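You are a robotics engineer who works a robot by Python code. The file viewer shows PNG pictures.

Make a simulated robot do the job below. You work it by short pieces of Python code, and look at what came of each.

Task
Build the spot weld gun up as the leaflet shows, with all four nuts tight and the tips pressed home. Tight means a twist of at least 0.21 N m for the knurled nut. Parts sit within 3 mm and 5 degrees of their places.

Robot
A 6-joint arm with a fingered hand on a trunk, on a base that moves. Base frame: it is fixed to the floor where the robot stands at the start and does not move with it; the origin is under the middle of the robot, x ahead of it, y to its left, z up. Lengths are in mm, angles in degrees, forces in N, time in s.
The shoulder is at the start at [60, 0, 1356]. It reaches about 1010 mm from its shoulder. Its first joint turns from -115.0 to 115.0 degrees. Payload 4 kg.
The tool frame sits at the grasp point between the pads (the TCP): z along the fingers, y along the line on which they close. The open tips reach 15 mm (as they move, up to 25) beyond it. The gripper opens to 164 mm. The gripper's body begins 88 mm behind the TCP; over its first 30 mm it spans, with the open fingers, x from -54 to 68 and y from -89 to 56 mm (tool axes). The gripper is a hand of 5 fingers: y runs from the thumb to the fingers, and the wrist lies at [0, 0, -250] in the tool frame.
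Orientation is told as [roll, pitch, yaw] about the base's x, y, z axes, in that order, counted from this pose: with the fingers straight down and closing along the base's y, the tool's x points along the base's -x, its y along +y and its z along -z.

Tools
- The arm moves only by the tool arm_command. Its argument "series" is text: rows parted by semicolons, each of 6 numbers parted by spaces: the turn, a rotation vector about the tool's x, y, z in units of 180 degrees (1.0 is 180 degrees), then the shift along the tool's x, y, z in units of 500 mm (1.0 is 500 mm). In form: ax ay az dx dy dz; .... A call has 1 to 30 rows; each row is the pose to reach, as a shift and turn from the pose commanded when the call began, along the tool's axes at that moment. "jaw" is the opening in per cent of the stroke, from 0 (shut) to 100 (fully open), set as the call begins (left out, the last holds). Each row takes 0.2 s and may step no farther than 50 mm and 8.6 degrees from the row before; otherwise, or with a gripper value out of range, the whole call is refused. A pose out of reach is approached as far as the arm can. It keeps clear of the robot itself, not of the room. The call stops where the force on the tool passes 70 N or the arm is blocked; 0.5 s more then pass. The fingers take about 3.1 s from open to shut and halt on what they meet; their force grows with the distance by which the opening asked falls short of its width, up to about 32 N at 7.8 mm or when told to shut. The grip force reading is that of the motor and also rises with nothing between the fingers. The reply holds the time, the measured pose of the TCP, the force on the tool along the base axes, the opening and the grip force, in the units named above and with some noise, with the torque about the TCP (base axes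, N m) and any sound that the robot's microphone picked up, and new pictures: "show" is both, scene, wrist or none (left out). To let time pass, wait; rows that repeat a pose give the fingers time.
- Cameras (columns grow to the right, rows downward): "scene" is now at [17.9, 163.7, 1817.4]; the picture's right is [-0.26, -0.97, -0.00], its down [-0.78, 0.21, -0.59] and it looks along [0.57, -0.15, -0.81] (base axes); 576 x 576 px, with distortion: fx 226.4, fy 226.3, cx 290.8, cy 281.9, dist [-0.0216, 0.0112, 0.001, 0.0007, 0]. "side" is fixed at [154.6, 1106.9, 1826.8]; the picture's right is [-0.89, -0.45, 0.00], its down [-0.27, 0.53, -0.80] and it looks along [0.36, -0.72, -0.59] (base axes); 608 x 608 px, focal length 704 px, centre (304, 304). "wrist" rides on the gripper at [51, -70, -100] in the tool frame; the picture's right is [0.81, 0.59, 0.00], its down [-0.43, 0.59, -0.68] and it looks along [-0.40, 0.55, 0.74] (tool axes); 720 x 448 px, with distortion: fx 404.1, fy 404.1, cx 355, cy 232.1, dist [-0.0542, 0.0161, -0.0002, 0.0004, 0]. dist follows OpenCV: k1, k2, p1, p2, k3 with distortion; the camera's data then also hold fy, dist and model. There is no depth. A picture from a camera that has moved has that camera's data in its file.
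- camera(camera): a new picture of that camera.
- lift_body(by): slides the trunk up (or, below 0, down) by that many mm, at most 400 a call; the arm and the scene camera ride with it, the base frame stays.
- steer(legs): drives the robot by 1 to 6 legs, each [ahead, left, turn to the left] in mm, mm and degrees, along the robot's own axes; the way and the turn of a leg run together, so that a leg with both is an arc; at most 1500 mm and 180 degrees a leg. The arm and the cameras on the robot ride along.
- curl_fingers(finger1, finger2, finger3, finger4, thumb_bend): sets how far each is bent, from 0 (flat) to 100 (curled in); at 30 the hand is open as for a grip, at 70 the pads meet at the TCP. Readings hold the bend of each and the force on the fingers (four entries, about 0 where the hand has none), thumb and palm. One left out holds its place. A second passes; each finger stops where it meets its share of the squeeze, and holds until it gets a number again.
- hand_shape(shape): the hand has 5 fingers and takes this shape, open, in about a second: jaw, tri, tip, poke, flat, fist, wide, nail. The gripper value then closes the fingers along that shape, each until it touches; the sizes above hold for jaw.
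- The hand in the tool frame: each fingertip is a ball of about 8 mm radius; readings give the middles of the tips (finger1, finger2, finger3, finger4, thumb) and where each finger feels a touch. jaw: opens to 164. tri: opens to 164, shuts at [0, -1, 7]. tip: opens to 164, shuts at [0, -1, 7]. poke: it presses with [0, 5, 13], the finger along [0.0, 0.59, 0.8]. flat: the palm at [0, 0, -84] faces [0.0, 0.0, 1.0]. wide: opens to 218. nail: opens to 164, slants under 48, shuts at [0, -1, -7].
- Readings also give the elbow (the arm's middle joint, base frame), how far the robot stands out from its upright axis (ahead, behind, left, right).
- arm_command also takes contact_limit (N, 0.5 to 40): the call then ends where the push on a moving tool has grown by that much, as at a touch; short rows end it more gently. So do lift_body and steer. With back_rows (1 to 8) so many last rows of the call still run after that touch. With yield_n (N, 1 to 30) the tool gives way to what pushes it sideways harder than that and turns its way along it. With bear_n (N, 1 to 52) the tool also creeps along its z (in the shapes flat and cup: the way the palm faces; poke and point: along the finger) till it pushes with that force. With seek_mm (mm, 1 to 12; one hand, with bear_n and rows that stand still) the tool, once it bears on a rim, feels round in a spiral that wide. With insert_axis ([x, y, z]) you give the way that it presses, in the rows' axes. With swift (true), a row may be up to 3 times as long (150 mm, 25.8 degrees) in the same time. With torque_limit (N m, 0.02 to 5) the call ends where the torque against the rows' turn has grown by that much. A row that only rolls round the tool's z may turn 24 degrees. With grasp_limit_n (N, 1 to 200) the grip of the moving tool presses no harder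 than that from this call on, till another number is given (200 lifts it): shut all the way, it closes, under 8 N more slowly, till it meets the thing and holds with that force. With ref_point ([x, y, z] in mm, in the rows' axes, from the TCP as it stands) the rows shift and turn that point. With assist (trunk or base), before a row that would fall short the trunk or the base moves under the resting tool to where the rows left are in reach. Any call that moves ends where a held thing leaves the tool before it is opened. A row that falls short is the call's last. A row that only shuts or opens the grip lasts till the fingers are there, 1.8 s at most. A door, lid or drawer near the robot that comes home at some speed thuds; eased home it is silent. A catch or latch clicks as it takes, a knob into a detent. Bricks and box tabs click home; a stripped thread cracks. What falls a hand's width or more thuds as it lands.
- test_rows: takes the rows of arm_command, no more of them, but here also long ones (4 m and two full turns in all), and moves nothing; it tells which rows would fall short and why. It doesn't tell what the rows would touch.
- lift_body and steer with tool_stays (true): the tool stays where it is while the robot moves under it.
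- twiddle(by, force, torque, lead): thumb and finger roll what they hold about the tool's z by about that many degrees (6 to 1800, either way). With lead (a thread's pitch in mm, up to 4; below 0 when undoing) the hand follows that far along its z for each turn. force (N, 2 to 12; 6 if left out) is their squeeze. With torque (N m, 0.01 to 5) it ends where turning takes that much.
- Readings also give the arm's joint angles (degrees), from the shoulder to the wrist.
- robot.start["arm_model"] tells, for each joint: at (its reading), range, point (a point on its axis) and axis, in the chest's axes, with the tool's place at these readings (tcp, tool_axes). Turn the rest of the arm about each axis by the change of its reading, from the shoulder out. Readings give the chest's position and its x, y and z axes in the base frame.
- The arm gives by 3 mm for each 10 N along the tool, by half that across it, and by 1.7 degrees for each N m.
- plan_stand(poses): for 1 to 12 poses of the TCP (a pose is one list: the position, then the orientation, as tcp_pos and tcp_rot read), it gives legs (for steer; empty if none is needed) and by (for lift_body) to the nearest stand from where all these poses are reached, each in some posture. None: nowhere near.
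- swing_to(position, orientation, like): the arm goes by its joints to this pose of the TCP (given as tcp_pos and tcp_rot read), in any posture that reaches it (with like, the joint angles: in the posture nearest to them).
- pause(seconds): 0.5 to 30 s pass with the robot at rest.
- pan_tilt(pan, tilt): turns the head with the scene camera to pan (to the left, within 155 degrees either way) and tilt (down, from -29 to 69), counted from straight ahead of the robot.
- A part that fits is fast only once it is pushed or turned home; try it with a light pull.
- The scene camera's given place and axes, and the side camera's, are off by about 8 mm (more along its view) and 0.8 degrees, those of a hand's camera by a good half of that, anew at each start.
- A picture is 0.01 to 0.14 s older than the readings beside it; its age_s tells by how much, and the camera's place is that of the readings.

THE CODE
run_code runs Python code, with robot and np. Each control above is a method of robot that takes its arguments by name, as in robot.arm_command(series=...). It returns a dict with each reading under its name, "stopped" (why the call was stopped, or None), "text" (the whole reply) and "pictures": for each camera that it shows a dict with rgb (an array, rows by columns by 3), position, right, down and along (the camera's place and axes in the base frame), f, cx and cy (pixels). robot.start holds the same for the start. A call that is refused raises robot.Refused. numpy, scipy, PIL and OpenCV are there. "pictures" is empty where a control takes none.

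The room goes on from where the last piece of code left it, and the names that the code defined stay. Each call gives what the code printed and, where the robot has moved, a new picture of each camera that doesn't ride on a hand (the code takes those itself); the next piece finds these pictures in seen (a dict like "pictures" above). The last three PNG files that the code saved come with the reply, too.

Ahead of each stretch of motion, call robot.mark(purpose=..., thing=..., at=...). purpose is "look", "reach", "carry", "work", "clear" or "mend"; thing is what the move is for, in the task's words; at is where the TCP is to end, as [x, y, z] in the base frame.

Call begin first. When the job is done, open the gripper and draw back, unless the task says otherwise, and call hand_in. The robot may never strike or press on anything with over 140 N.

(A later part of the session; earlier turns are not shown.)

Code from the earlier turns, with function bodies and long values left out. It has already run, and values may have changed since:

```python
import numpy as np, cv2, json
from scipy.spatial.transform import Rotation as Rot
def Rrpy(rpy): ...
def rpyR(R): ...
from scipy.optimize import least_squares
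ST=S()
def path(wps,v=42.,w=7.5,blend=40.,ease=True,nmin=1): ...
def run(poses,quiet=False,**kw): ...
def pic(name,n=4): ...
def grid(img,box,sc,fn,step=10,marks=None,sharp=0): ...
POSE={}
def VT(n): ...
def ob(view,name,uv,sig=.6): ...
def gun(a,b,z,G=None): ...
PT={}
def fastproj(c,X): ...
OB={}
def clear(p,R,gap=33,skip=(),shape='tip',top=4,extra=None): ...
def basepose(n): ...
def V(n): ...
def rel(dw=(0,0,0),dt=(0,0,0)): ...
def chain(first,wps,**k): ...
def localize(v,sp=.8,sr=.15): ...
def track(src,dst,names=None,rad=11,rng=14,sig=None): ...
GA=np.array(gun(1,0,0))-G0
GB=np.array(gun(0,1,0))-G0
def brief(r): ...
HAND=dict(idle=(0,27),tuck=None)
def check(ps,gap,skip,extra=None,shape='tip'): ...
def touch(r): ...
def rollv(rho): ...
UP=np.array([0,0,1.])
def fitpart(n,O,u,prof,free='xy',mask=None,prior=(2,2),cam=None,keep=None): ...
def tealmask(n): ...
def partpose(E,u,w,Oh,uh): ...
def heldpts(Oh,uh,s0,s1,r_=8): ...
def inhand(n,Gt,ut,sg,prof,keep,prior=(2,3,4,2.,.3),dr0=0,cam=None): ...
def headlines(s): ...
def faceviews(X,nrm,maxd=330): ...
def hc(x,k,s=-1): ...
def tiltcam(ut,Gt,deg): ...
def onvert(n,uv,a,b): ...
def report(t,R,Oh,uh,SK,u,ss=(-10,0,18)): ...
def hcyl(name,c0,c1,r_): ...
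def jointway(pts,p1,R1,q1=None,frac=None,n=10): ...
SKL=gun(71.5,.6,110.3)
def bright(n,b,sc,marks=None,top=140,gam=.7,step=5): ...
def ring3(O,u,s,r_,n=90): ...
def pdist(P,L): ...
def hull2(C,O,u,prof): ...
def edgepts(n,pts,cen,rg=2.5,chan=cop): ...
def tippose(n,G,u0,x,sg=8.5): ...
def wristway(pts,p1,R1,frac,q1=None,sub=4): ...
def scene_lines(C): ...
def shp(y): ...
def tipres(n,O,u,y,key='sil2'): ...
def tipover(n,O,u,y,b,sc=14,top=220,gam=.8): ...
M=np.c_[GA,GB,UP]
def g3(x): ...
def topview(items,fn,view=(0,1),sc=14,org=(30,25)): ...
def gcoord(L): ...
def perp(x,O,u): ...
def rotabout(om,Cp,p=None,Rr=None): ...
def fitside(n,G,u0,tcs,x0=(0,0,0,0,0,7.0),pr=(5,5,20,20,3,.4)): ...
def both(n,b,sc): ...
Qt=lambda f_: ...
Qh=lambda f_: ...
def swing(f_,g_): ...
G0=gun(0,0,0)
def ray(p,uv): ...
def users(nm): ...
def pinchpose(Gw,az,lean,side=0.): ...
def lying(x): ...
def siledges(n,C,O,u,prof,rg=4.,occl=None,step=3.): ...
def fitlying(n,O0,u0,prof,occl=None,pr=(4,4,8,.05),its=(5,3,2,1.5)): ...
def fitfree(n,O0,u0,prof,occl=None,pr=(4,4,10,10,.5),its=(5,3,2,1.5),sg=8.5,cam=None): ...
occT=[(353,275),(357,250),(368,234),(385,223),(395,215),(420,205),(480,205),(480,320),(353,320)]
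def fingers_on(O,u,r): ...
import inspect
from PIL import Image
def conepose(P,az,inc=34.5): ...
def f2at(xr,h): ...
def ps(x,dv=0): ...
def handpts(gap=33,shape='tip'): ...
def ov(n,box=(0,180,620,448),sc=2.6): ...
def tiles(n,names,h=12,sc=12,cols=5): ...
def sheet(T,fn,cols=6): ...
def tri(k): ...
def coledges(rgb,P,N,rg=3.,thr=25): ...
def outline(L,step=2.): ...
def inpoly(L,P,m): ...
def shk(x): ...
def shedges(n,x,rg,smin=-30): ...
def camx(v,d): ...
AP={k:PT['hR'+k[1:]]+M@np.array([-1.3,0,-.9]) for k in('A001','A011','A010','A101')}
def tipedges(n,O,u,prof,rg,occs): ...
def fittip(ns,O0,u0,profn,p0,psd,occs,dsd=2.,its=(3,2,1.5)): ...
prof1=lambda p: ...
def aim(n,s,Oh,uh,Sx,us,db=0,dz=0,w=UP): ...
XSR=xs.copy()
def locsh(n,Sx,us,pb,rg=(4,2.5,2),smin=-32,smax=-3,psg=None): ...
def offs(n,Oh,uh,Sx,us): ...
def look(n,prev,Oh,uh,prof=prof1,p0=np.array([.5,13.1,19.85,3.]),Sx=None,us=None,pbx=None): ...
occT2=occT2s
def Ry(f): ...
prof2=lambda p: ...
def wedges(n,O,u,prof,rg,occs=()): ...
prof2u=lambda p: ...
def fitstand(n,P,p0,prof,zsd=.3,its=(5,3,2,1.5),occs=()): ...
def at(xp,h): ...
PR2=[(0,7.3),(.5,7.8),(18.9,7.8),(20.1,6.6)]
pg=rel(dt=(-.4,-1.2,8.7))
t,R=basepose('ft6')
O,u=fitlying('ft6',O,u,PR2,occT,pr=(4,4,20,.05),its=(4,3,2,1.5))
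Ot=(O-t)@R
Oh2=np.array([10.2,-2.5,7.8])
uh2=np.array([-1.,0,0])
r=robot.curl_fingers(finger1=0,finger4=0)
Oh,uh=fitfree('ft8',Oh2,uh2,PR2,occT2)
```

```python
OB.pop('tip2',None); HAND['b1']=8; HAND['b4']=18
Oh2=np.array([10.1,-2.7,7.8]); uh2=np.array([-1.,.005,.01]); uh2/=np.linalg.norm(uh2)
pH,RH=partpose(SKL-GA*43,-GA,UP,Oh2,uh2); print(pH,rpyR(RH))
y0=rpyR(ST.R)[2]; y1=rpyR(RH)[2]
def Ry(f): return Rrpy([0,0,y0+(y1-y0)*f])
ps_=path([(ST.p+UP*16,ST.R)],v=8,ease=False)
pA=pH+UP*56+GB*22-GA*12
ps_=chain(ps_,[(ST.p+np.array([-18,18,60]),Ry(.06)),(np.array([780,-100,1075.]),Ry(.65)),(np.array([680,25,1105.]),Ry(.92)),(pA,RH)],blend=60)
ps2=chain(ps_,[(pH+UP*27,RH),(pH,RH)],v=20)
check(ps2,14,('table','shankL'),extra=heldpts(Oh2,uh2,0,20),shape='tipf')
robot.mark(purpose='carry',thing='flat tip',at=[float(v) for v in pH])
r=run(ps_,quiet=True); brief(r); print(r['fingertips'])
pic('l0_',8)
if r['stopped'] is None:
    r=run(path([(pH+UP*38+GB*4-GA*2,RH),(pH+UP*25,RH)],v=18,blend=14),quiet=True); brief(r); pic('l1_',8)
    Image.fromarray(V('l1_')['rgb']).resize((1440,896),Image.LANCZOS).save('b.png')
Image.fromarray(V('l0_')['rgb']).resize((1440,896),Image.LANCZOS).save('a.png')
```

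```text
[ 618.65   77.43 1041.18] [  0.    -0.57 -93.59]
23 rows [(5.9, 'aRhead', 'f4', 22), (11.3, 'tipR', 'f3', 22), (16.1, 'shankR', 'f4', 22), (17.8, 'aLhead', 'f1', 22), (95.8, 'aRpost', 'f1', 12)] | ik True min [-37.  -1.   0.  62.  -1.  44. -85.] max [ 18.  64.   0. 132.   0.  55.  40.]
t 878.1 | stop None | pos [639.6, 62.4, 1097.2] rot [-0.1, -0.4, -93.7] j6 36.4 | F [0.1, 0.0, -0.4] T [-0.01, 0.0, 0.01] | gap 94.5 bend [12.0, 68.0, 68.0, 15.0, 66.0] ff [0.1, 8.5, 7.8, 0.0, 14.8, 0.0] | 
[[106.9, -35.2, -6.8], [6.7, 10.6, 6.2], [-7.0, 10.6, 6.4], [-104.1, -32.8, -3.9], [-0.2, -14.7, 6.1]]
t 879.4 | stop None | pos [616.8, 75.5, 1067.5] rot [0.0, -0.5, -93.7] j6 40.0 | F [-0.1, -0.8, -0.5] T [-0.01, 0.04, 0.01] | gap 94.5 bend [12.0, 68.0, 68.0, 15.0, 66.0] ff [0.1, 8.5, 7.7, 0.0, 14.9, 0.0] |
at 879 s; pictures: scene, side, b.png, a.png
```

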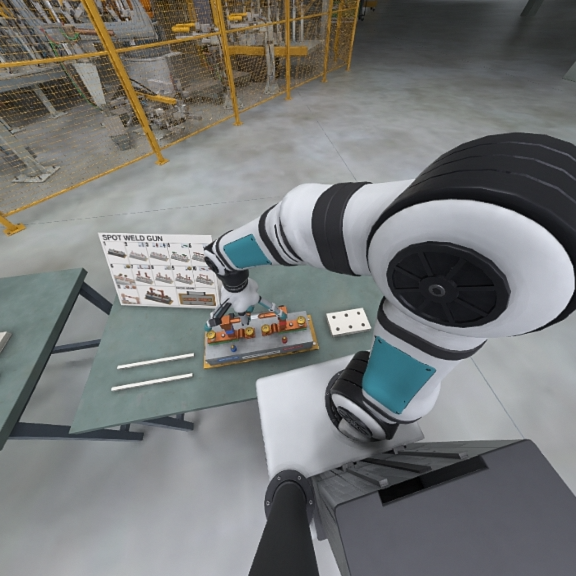

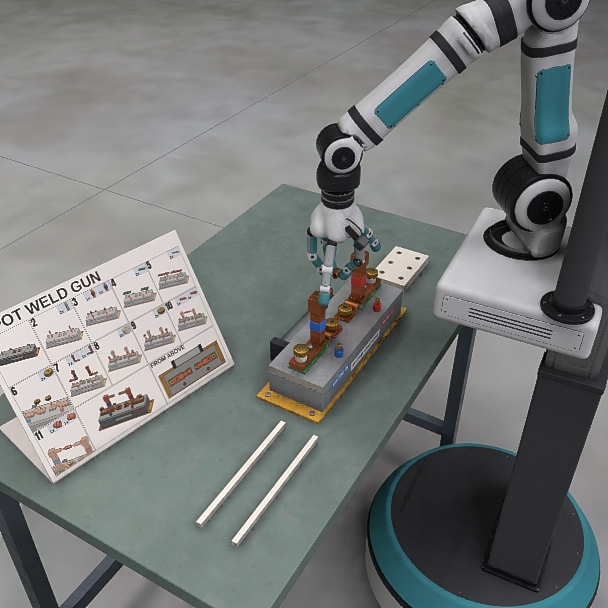

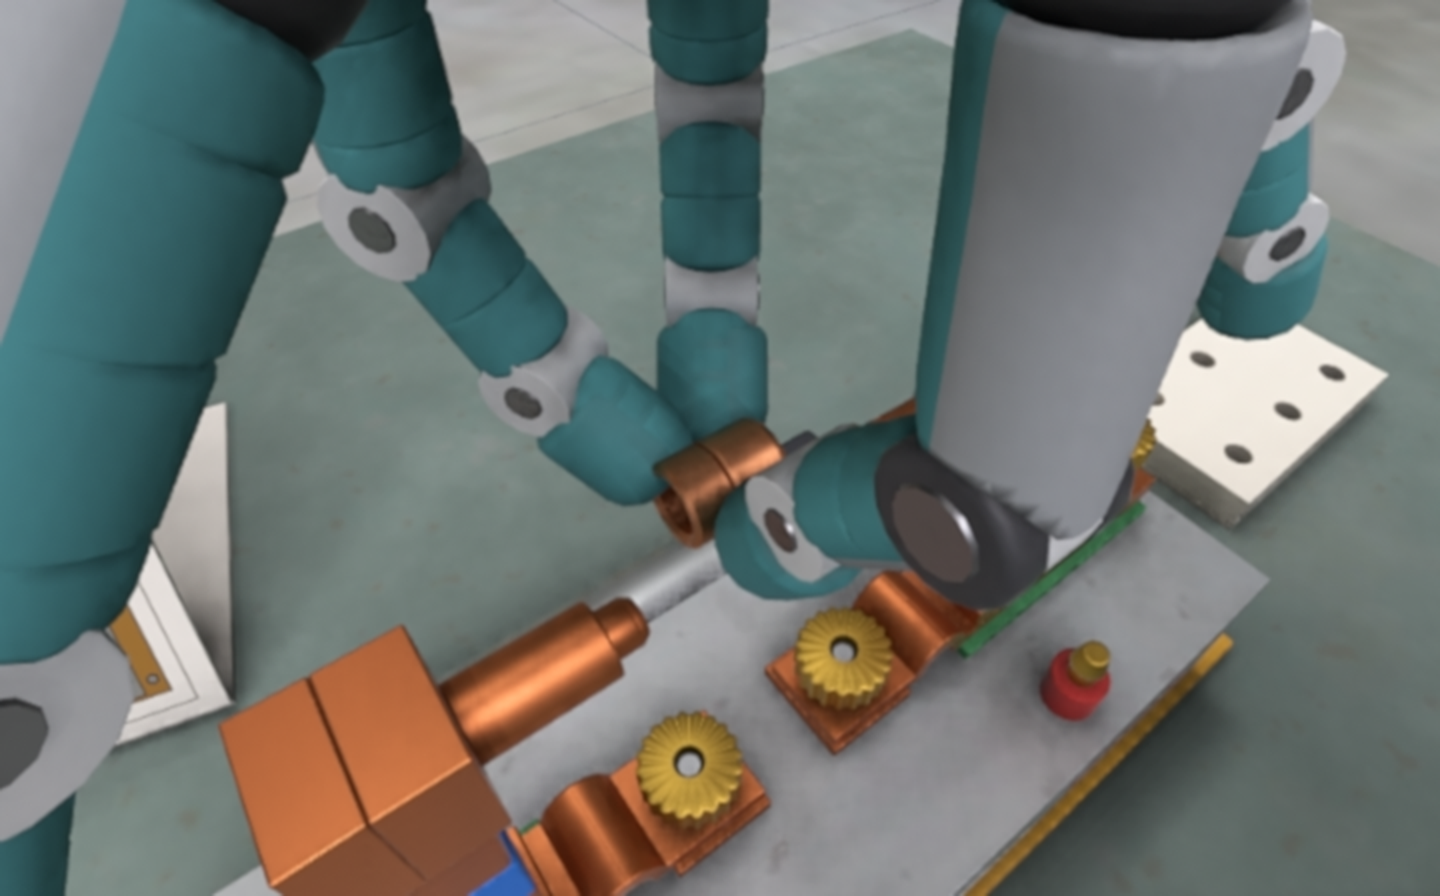

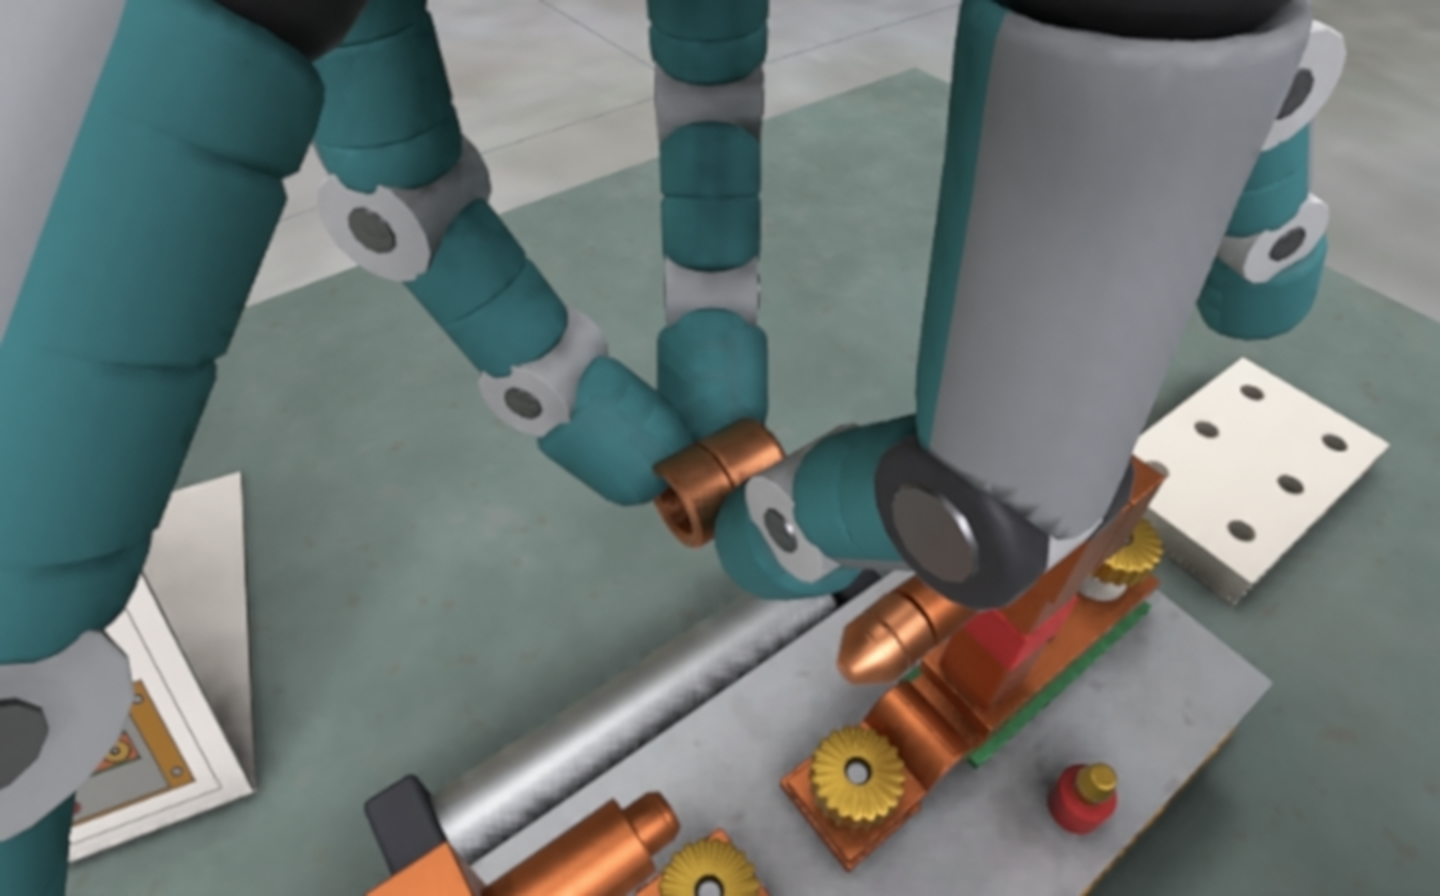

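```python
for k,(a_,b_,z_) in {'L011':(71.5,14,124.8),'L001':(71.5,-13.4,124.8),'L111':(101.3,14,124.8),'L101':(101.3,-13.4,124.8),'L000':(71.5,-13.4,95)}.items(): PT[k]=gun(a_,b_,z_)
sheet(tiles('l1_',['nutRtop','nutLtop','fitRedtop','topFR','L011','L001','L111','L101','L000'])+tiles('l0_',['nutRtop','nutLtop','fitRedtop','topFR','L011','bandR2','bandR3']),'a.png')
for k in('L011','L001','L111','L101','L000'): AP[k]=PT.pop(k)
```

```text
at 879 s; pictures: a.png
```

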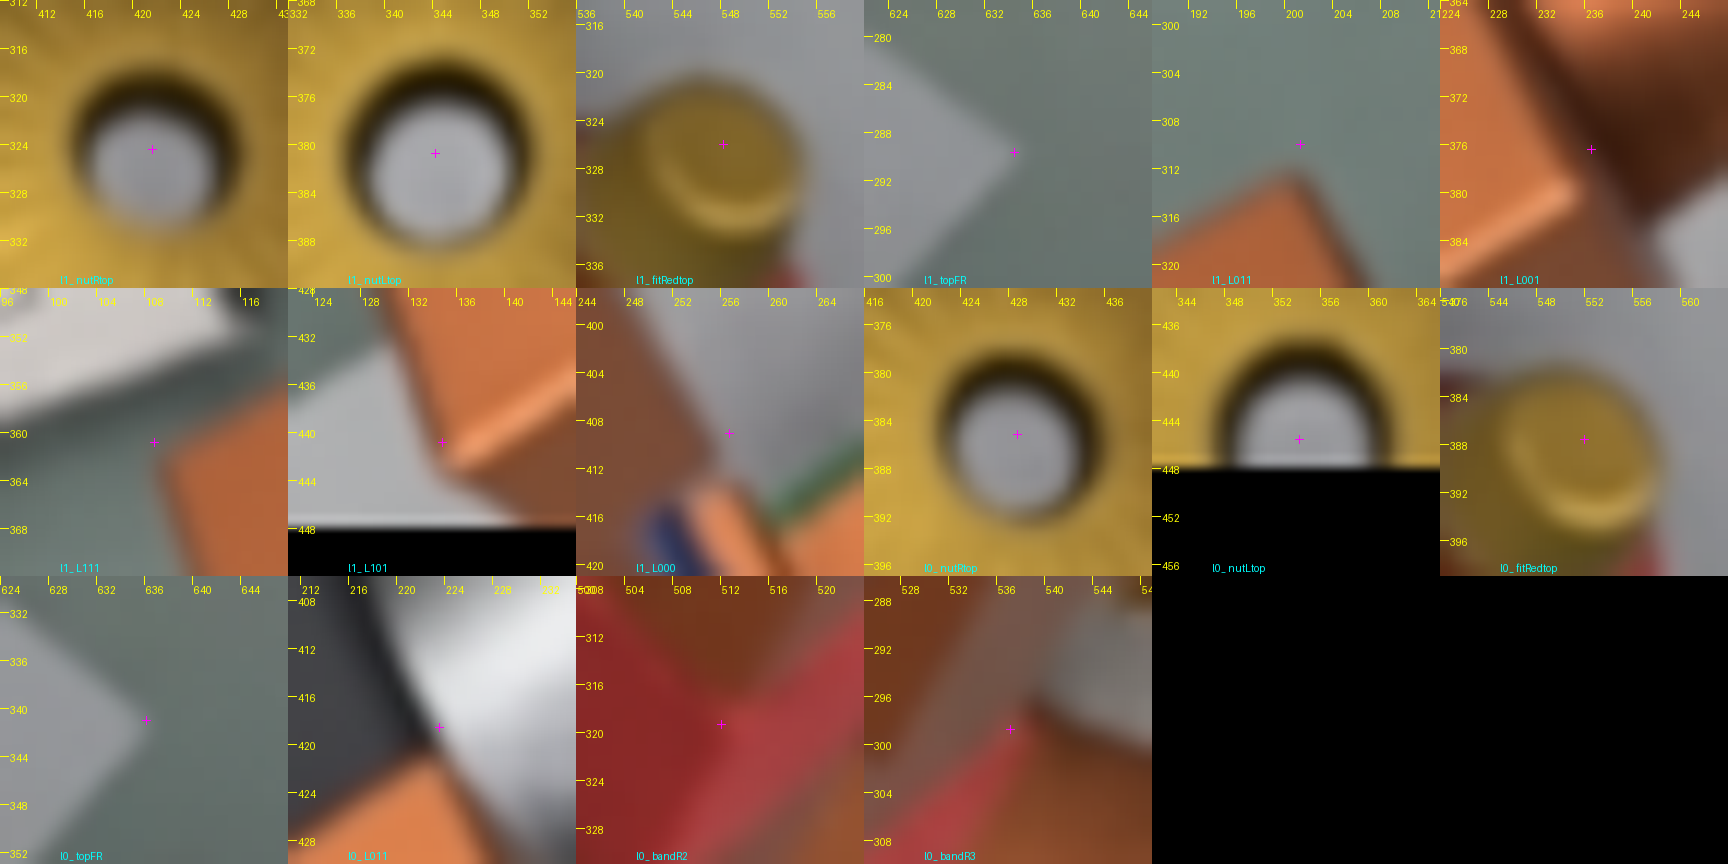

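```python
picks={'l1_':{'nutRtop':(421.0,324.6),'nutLtop':(344.5,381.0),'fitRedtop':(548.0,326.7),'topFR':(635.0,289.6),'L011':(201.2,311.8),'L001':(236.0,380.4),'L111':(108.9,362.4),'L101':(135.0,444.0),'L000':(256.0,412.4)},
'l0_':{'nutRtop':(429.0,385.4),'nutLtop':(354.7,445.5),'fitRedtop':(551.6,388.0),'topFR':(636.5,341.6),'L011':(223.0,420.4)}}
for v,d in picks.items():
    for k,uv in d.items():
        if k in PT: ob(v,k,uv,.4)
    localize(v)
t,R=POSE['l1_']; p1=ST.p+(pH-t)
robot.mark(purpose='carry',thing='flat tip',at=[float(v) for v in pH])
r=run(path([(p1,ST.R)],v=10),quiet=True,contact_limit=3); brief(r)
pic('l2_',8); Image.fromarray(V('l2_')['rgb']).resize((1440,896),Image.LANCZOS).save('b.png')
for k in('L011','L001','L111','L101','L000'): PT[k]=AP[k]
sheet(tiles('l2_',['nutRtop','nutLtop','fitRedtop','topFR','L011','L001','L111','L101','L000']),'a.png',5)
for k in('L011','L001','L111','L101','L000'): PT.pop(k)
```

```text
l1_ corr [-0.06 -0.3   0.16  0.08 -0.02  0.04] res {'nutRtop': [0.6, 0.1], 'nutLtop': [-0.4, 0.1], 'fitRedtop': [0.2, -0.4], 'topFR': [-0.3, 0.2]}
  pose [ 616.74   75.84 1067.47] [ -0.02  -0.4  -93.62]
l0_ corr [ 0.    0.17  0.48  0.01 -0.    0.08] res {'nutRtop': [-0.1, -0.0], 'nutLtop': [-0.2, 0.1], 'fitRedtop': [0.4, -0.0], 'topFR': [-0.2, -0.1]}
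  pose [ 639.42   64.09 1098.13] [ -0.11  -0.38 -93.57]
t 880.8 | stop None | pos [620.1, 77.1, 1040.4] rot [-0.1, -0.5, -93.7] j6 39.9 | F [0.0, 0.9, 0.4] T [0.0, -0.04, -0.01] | gap 94.5 bend [12.0, 68.0, 68.0, 15.0, 66.0] ff [0.1, 8.5, 7.8, 0.1, 14.8, 0.0] |
at 881 s; pictures: scene, side, b.png, a.png
```

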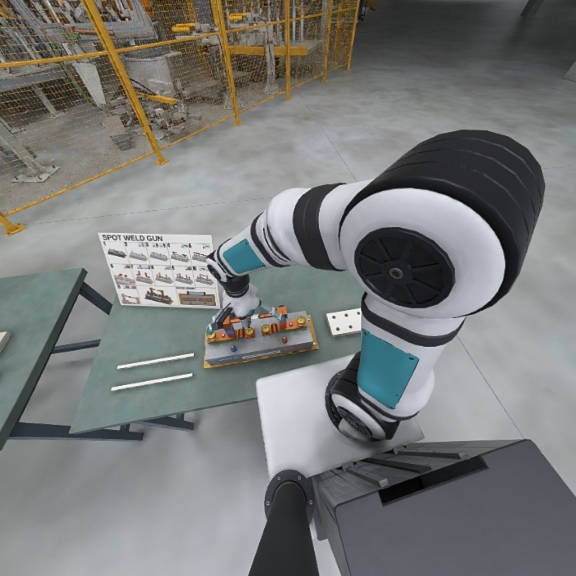

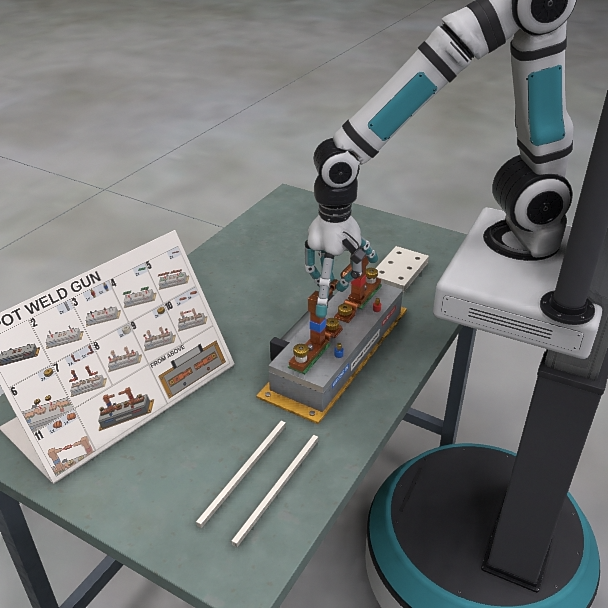

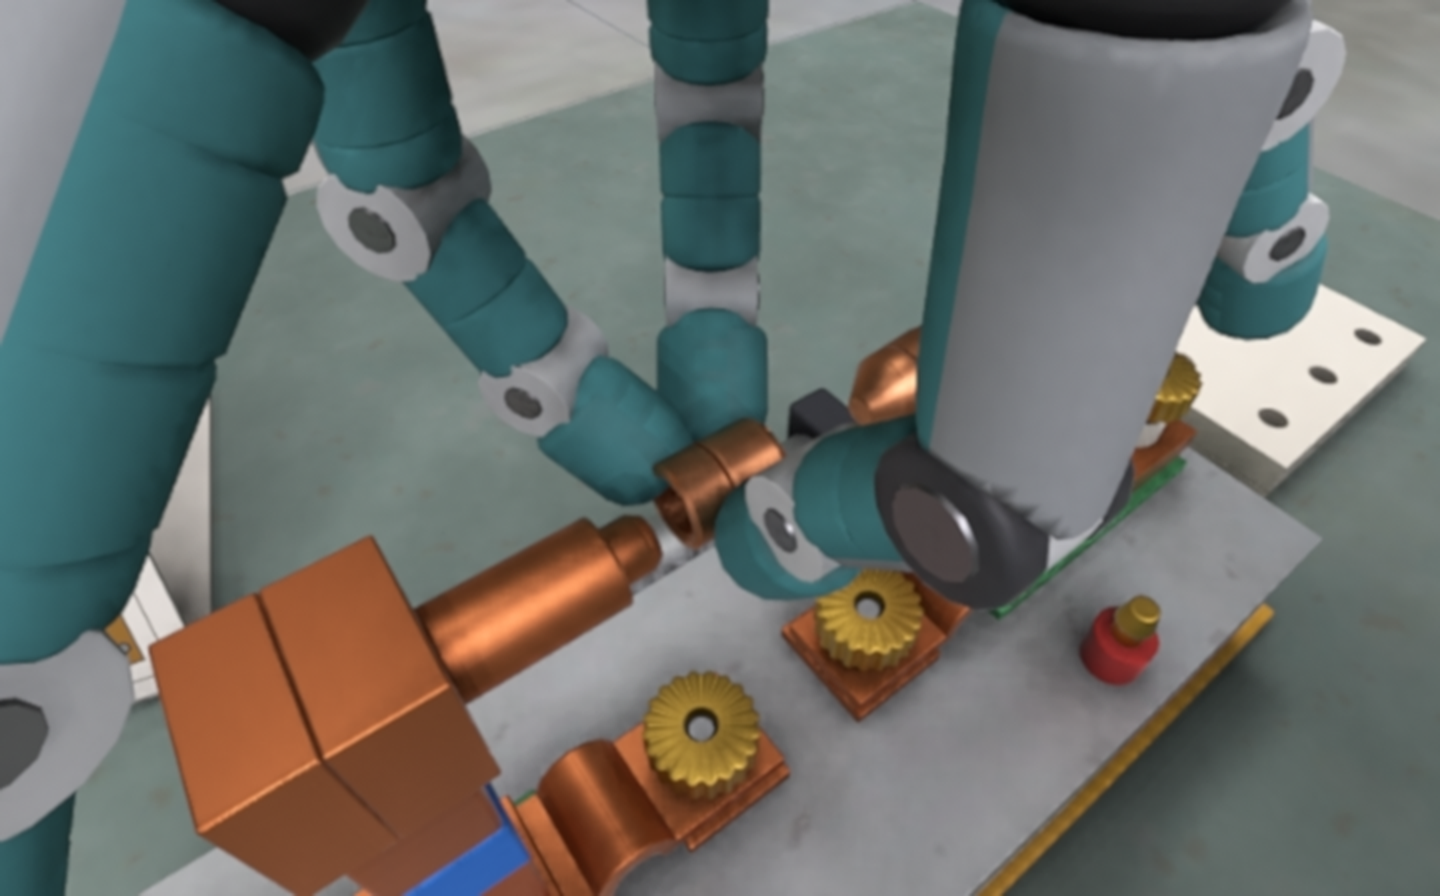

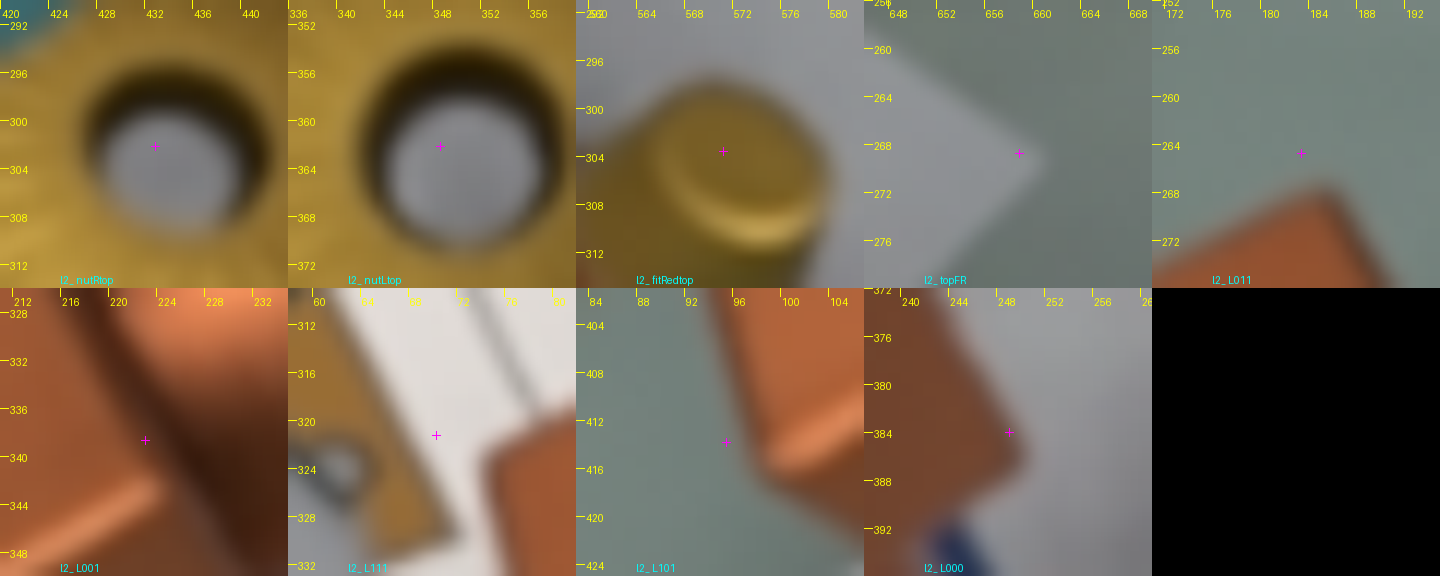

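```python
picks['l2_']={'nutRtop':(434.7,302.5),'nutLtop':(350.4,362.4),'fitRedtop':(572.6,304.2),'topFR':(661.5,269.5),'L011':(186.0,266.6),'L001':(225.3,343.0),'L111':(73.7,323.0),'L101':(98.3,417.0),'L000':(251.0,386.6)}
for k,uv in picks['l2_'].items():
    if k in PT: ob('l2_',k,uv,.4)
localize('l2_')
def shk(x):
    u=-GA+GB*np.radians(x[2])+UP*np.radians(x[3]); u/=np.linalg.norm(u); Sx=SKL-GA*x[4]+GB*x[0]+UP*x[1]
    return Sx,u,[(-35,x[6]),(-x[9],x[6]),(0,x[6]-x[9])],[(-5,x[7]),(x[5]-x[8],x[7]),(x[5],x[7]-x[8]*x[10])]
vs=['l0_','l1_','l2_']; ak=['L011','L001','L111','L101','L000']
xs0=XSR.copy(); xs0[:5]=[0,0,0,0,27.5]
z=np.r_[xs0,np.zeros(18),np.concatenate([AP[k] for k in ak])]
for rg in(6,3,2):
    E={v:shedges(v,z[:11],rg,smin=-21) for v in vs}
    for v in vs: E[v]=[e[e[:,1]<445] for e in E[v]]
    def f(z):
        Sx,u,pb_,psg_=shk(z[:11]); o=[]; A=dict(zip(ak,z[29:].reshape(-1,3)))
        for i,v in enumerate(vs):
            d=z[11+6*i:17+6*i]; C=camx(v,d)
            o+=[pdist(E[v][0],hull2(C,Sx,u,pb_))/.4,pdist(E[v][1],hull2(C,Sx,u,psg_))/.4,d[:3]/.7,d[3:]/.12]
            for k,uv in picks[v].items():
                X=PT.get(k,A.get(k)); o.append((fastproj(C,X)[0]-uv)/.35)
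        o.append((z[5:11]-xs0[5:11])/np.array([.2,.04,.05,.15,.2,.06])); return np.concatenate(o)
    s_=least_squares(f,z,loss='soft_l1'); z=s_.x
    for i,v in enumerate(vs): d=z[11+6*i:17+6*i]; t0,R0=basepose(v); POSE[v]=(t0+d[:3],Rot.from_rotvec(np.radians(d[3:])).as_matrix()@R0)
print('x',z[:11].round(2),'\nsd',np.sqrt(np.diag(np.linalg.pinv(s_.jac.T@s_.jac)))[:11].round(2),'\nposes',z[11:29].reshape(3,6).round(2),'med',np.median(np.abs(s_.fun))*.4)
print({k:np.round((X-G0)@M,1).tolist() for k,X in zip(ak,z[29:].reshape(-1,3))})
XSL=z[:11].copy(); SXL,UL,pbL,psgL=shk(XSL); zL=z.copy()
prof2f=lambda p:[(0,7.83-p[0]),(p[0],7.83),(p[1]-p[2],7.83),(p[1],7.83-p[2])]
occF3=[(300,232),(326,235),(336,243),(328,250),(300,255)]
O,u,PF2,Q=fittip(['l0_','l1_','l2_'],Oh2,uh2,prof2f,np.array([.5,19.9,1.2]),np.array([.1,.15,.2]),[occT2,occF3],dsd=1.)
offs('l2_',O,u,SXL,UL); offs('l2_',Oh2,uh2,SXL,UL)
C=V('l2_'); t,R=POSE['l2_']; grid(C['rgb'],(250,200,400,330),8,'a.png',marks=[hull2(C,SXL,UL,pbL),hull2(C,SXL,UL,psgL),hull2(C,t+R@O,R@u,PF2)]+list(E['l2_'][0])+list(E['l2_'][1])+list(Q))
```

```text
l2_ corr [ 0.46  0.46  0.11  0.07 -0.07  0.17] res {'nutRtop': [-0.1, 0.0], 'nutLtop': [-0.1, 0.0], 'fitRedtop': [0.5, -0.0], 'topFR': [-0.4, -0.1]}
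  pose [ 620.18   78.37 1040.61] [ -0.08  -0.41 -93.52]
x [-0.86 -0.68 -0.08 -0.34 27.8   7.93  7.82  5.02  1.89  0.28  0.63] 
sd [0.29 0.58 0.3  0.55 0.19 0.09 0.03 0.03 0.09 0.13 0.04] 
poses [[-0.08 -0.02  0.48  0.06 -0.02  0.11]
 [ 0.01 -0.09  0.17  0.03 -0.    0.04]
 [ 0.61  0.53 -0.03  0.01 -0.04  0.1 ]] med 0.10192070021456599
{'L011': [71.8, 13.5, 124.7], 'L001': [72.1, -14.3, 124.9], 'L111': [101.7, 14.6, 123.5], 'L101': [101.2, -14.6, 125.8], 'L000': [71.9, -16.2, 100.0]}
231 x [ 0.12 -0.05 -0.28 -0.5  -0.62  0.49 19.91  1.2 ] sd [0.03 0.08 0.24 1.06 0.48 0.09 0.12 0.13] 
 O [10.37 -2.84  7.31] u [-1.   -0.    0.01]
  along 13.80 b 2.35 z 0.56 | axis b -0.4 z 0.5 deg
  along 14.07 b 2.48 z 0.07 | axis b 0.1 z 0.2 deg
at 881 s; pictures: a.png
```

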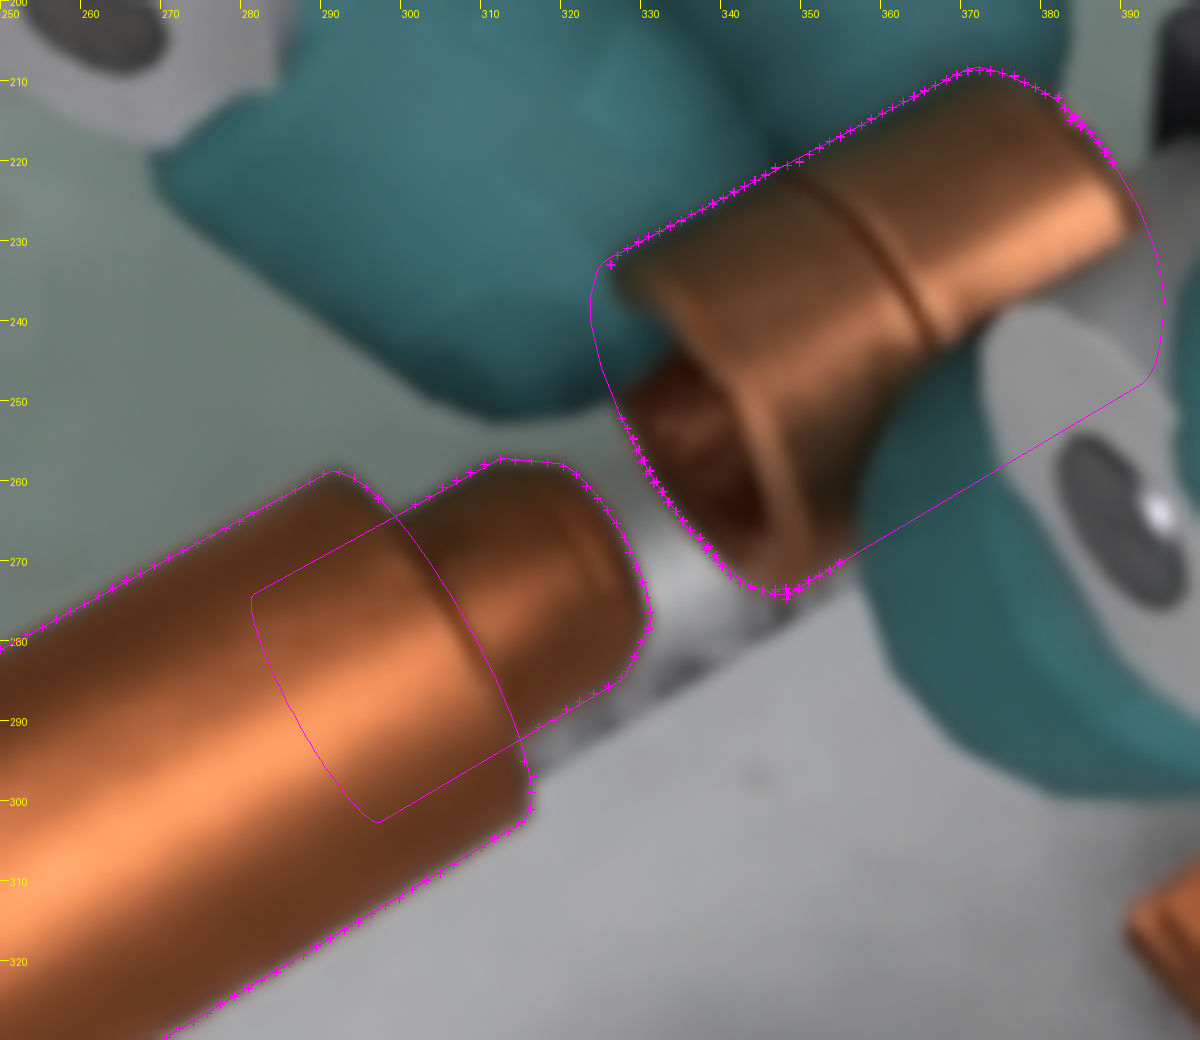

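```python
for k,X in zip(ak,zL[29:].reshape(-1,3)):
    if k in('L011','L001','L111','L101'):
        PT[k]=X.copy()
        for v in vs:
            if k in picks[v]: ob(v,k,picks[v][k],.35)
Oh2=np.array([10.3,-2.8,7.45]); uh2=np.array([-1.,0,.008]); uh2/=np.linalg.norm(uh2); LSL=XSL[5]
p1,R1=aim('l2_',LSL+1.6,Oh2,uh2,SXL,UL,db=-.7,dz=.2); print(p1-ST.p,rpyR(R1))
robot.mark(purpose='carry',thing='flat tip',at=[float(v) for v in p1])
r=run(path([(p1,R1)],v=3,w=2),quiet=True); brief(r)
pic('l3_',8); track('l2_','l3_'); locsh('l3_',SXL,UL,pbL,smin=-21); offs('l3_',Oh2,uh2,SXL,UL); print('cmd-actual',(ST.p-POSE['l3_'][0])@M)
C=V('l3_'); t,R=POSE['l3_']; grid(C['rgb'],(270,200,400,320),9,'a.png',marks=[hull2(C,SXL,UL,pbL),hull2(C,SXL,UL,psgL),hull2(C,t+R@Oh2,R@uh2,PF2)])
```

```text
[-2.8   4.47 -0.25] [  0.1   -0.22 -93.4 ]
t 881.8 | stop None | pos [617.0, 82.1, 1040.1] rot [0.0, 0.0, -93.6] j6 40.3 | F [0.5, -0.7, -0.5] T [0.01, -0.02, 0.04] | gap 94.5 bend [12.0, 68.0, 68.0, 15.0, 66.0] ff [0.0, 8.5, 7.8, 0.1, 14.8, 0.0] | 
lost L001 0.89
lost L111 0.48
lost L101 0.9
l3_ 60 corr [ 1.81  0.55 -1.68 -0.39  0.32 -0.07] sd [0.22 0.21 0.3 ] {'nutRtop': [0.3, -0.2], 'nutLtop': [-0.0, 0.4], 'fitRedtop': [1.5, -0.1], 'topFR': [-0.2, -0.1], 'L011': [-0.8, -0.7]}
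  along 9.85 b 0.40 z -1.25 | axis b -0.3 z 0.3 deg
cmd-actual [ 0.87 -0.89  0.84]
at 882 s; pictures: scene, side, a.png
```

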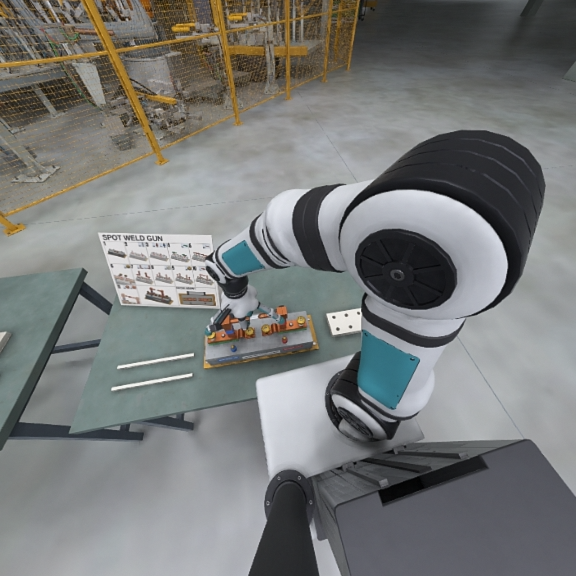

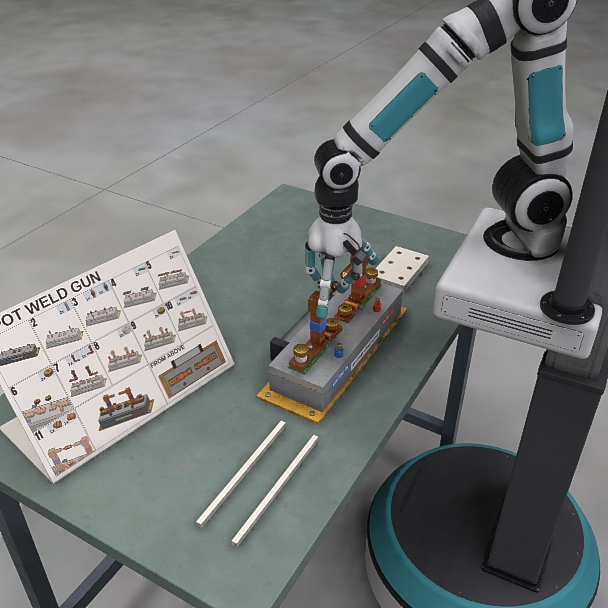

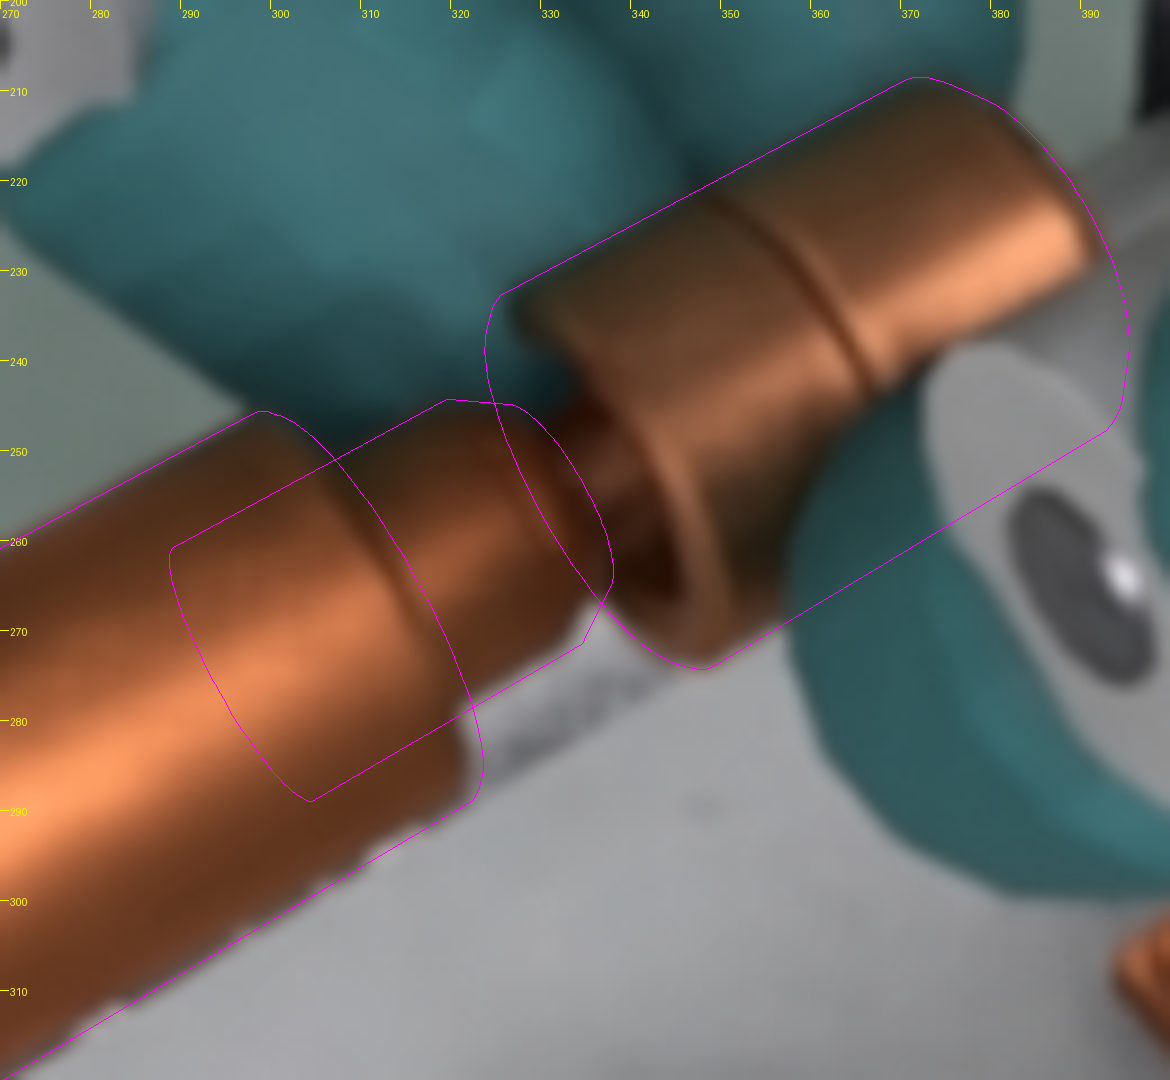

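```python
pic('l4_',8); 
src=inspect.getsource(track).replace('def track(','def track2(').replace('mx>.9','mx>thr').replace('sig=None','sig=None,thr=.8'); exec(src)
track2('l2_','l4_',rad=7,rng=8); localize('l4_'); offs('l4_',Oh2,uh2,SXL,UL)
sheet(tiles('l4_',['nutRtop','nutLtop','fitRedtop','topFR','L011','L001','L111','L101']),'b.png',4)
C=V('l4_'); t,R=POSE['l4_']; grid(C['rgb'],(230,200,400,350),7,'a.png',marks=[hull2(C,SXL,UL,pbL),hull2(C,SXL,UL,psgL),hull2(C,t+R@Oh2,R@uh2,PF2)]); print('cmd-actual',(ST.p-t)@M)
```

```text
lost L111 0.78
l4_ corr [ 0.53  0.58 -0.01 -0.09  0.03  0.16] res {'nutRtop': [0.0, -0.1], 'nutLtop': [-0.2, 0.0], 'fitRedtop': [0.7, -0.0], 'topFR': [-0.3, -0.0], 'L011': [-0.7, 0.3], 'L001': [0.2, -0.1], 'L101': [0.2, -0.1]}
  pose [ 617.32   82.61 1040.47] [ -0.02  -0.14 -93.44]
  along 9.85 b -0.88 z 0.46 | axis b -0.1 z 0.0 deg
cmd-actual [ 0.9   0.38 -0.83]
at 882 s; pictures: b.png, a.png
```

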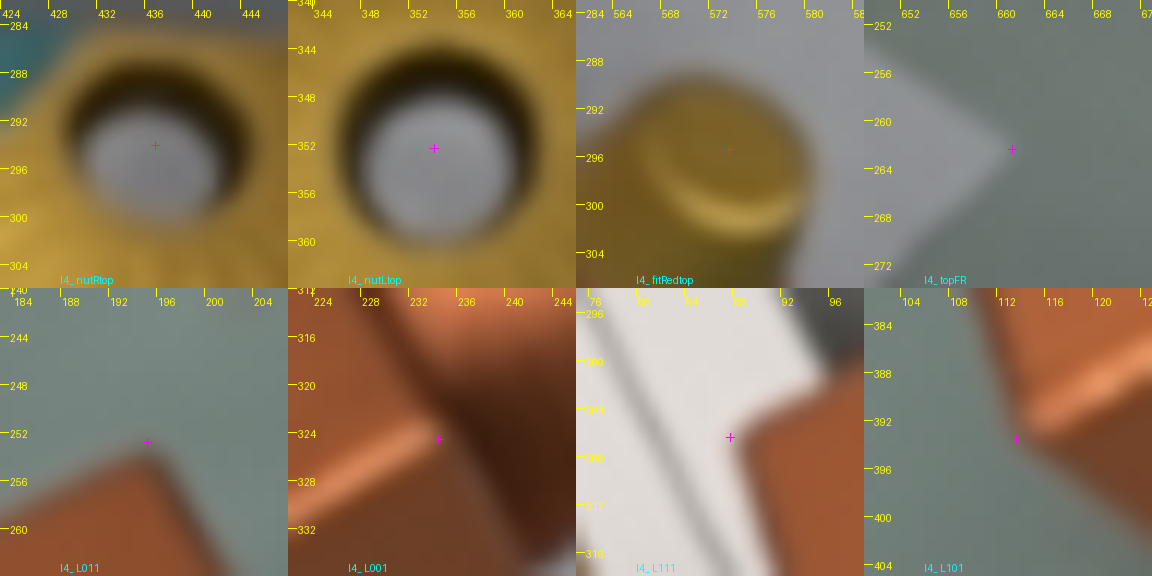

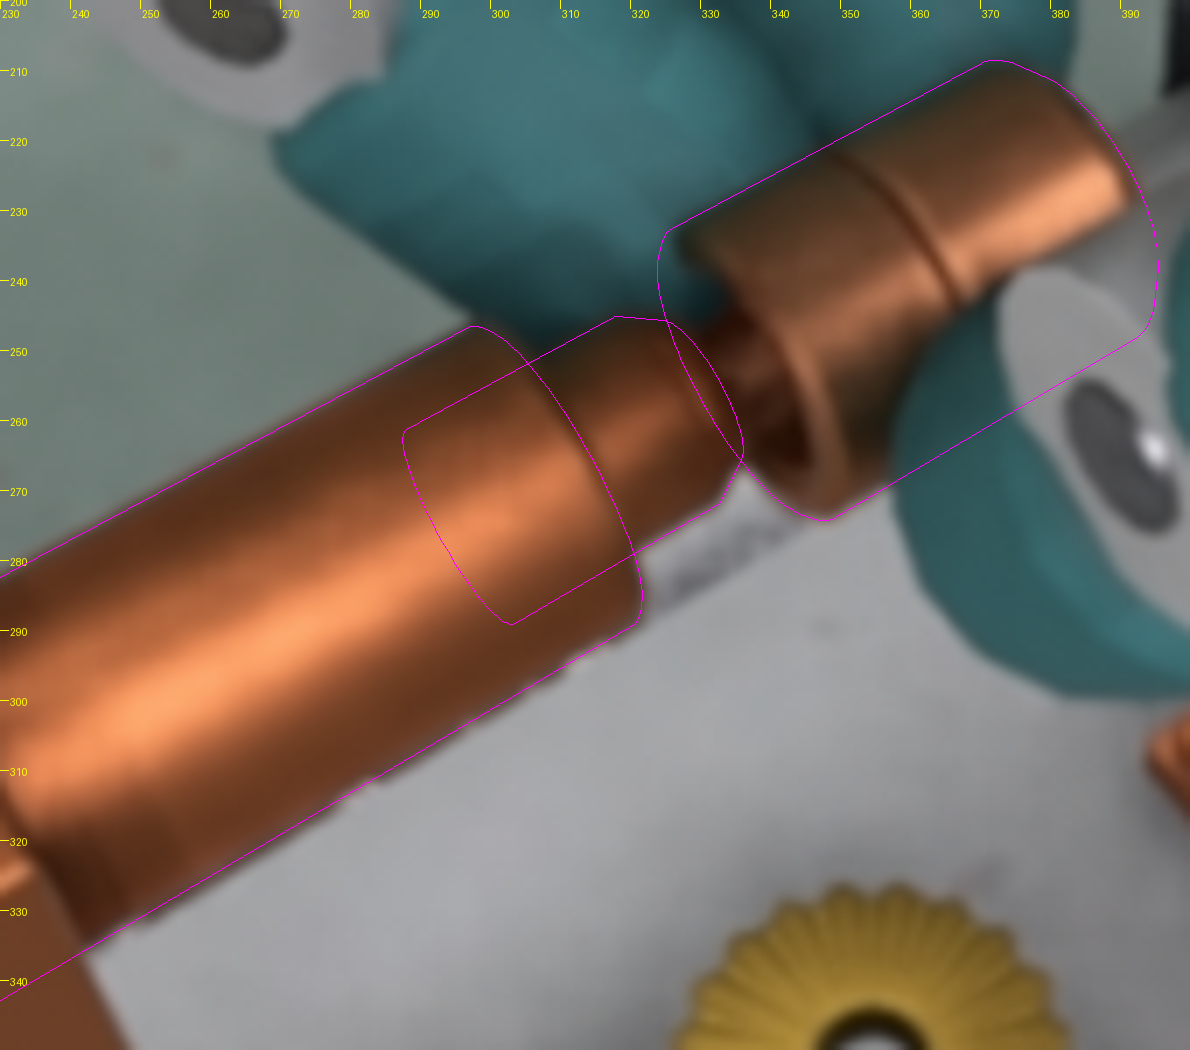

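```python
pa=ST.p+GB*.55-UP*.1-UL*.8; pe=pa-UL*13.5
robot.mark(purpose='work',thing='flat tip',at=[float(v) for v in pa-UL*9])
ps_=chain([(pa,ST.R)],[(pe,ST.R)],v=.8,ease=False)
r=run(ps_,quiet=True,contact_limit=9); brief(r); print(touch(r),r['fingertips'])
def lookL(n,prev,Oh,uh,occ=None):
    pic(n,8); track2(prev,n,rad=7,rng=8); localize(n)
    O,u,pf,Q=fittip([n],Oh,uh,prof2f,np.array([.5,19.9,1.2]),np.full(3,.05),[occT2 if occ is None else occ,[(300,232),(327,226),(360,262),(356,280),(300,280)]],dsd=.5,its=(6,3,2,1.5))
    offs(n,Oh2,uh2,SXL,UL); offs(n,O,u,SXL,UL); C=V(n); t,R=POSE[n]; print('cmd-actual',(ST.p-t)@M)
    grid(np.clip((C['rgb']/255.)**.75*255,0,255).astype(np.uint8),(280,190,410,310),9,'a.png',marks=[hull2(C,SXL,UL,pbL),hull2(C,t+R@O,R@u,pf)]); return O,u
O,u=lookL('l5_','l4_',Oh2+np.array([-1.2,0,0]),uh2)
```

```text
t 885.4 | stop stopped in row 15: the force on the tool changed by as much as was asked; the commanded pose now lies on the row's line, as far along as the tool got | pos [617.8, 89.3, 1040.4] rot [-0.2, -0.4, -93.7] j6 41.6 | F [0.1, -3.3, 0.0] T [-0.06, -0.01, -0.03] | gap 94.6 bend [12.0, 69.0, 67.0, 15.0, 66.0] ff [0.0, 9.0, 7.7, 0.0, 14.6, 0.0] | 
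[-, [5.4, 6.0, 5.6], [-8.2, 6.4, 6.8], -, [-0.4, -10.0, 5.6]] [[106.9, -35.2, -6.8], [5.2, 10.3, 6.0], [-9.2, 10.7, 6.6], [-104.1, -32.8, -3.9], [0.0, -14.6, 4.7]]
lost nutRtop 0.73
l5_ corr [-0.12  0.19 -0.48  0.11  0.04  0.12] res {'nutLtop': [-0.4, 0.1], 'fitRedtop': [0.5, 0.1], 'topFR': [-0.2, 0.0], 'L011': [-1.2, 0.1], 'L001': [0.2, -0.2], 'L101': [0.3, 0.0]}
  pose [ 617.27   89.58 1039.71] [ -0.23  -0.31 -93.52]
48 x [ 0.53 -0.22 -6.97 -4.79  0.01  0.5  19.9   1.2 ] sd [0.04 0.09 0.43 2.56 0.5  0.05 0.05 0.05] 
 O [ 9.21 -1.07  7.25] u [-0.99 -0.15  0.01]
  along 2.91 b -1.35 z -0.36 | axis b -0.1 z 0.2 deg
  along 4.00 b 0.38 z -0.15 | axis b -8.5 z 0.3 deg
cmd-actual [-0.25  0.54  0.69]
at 885 s; pictures: scene, side, a.png
```

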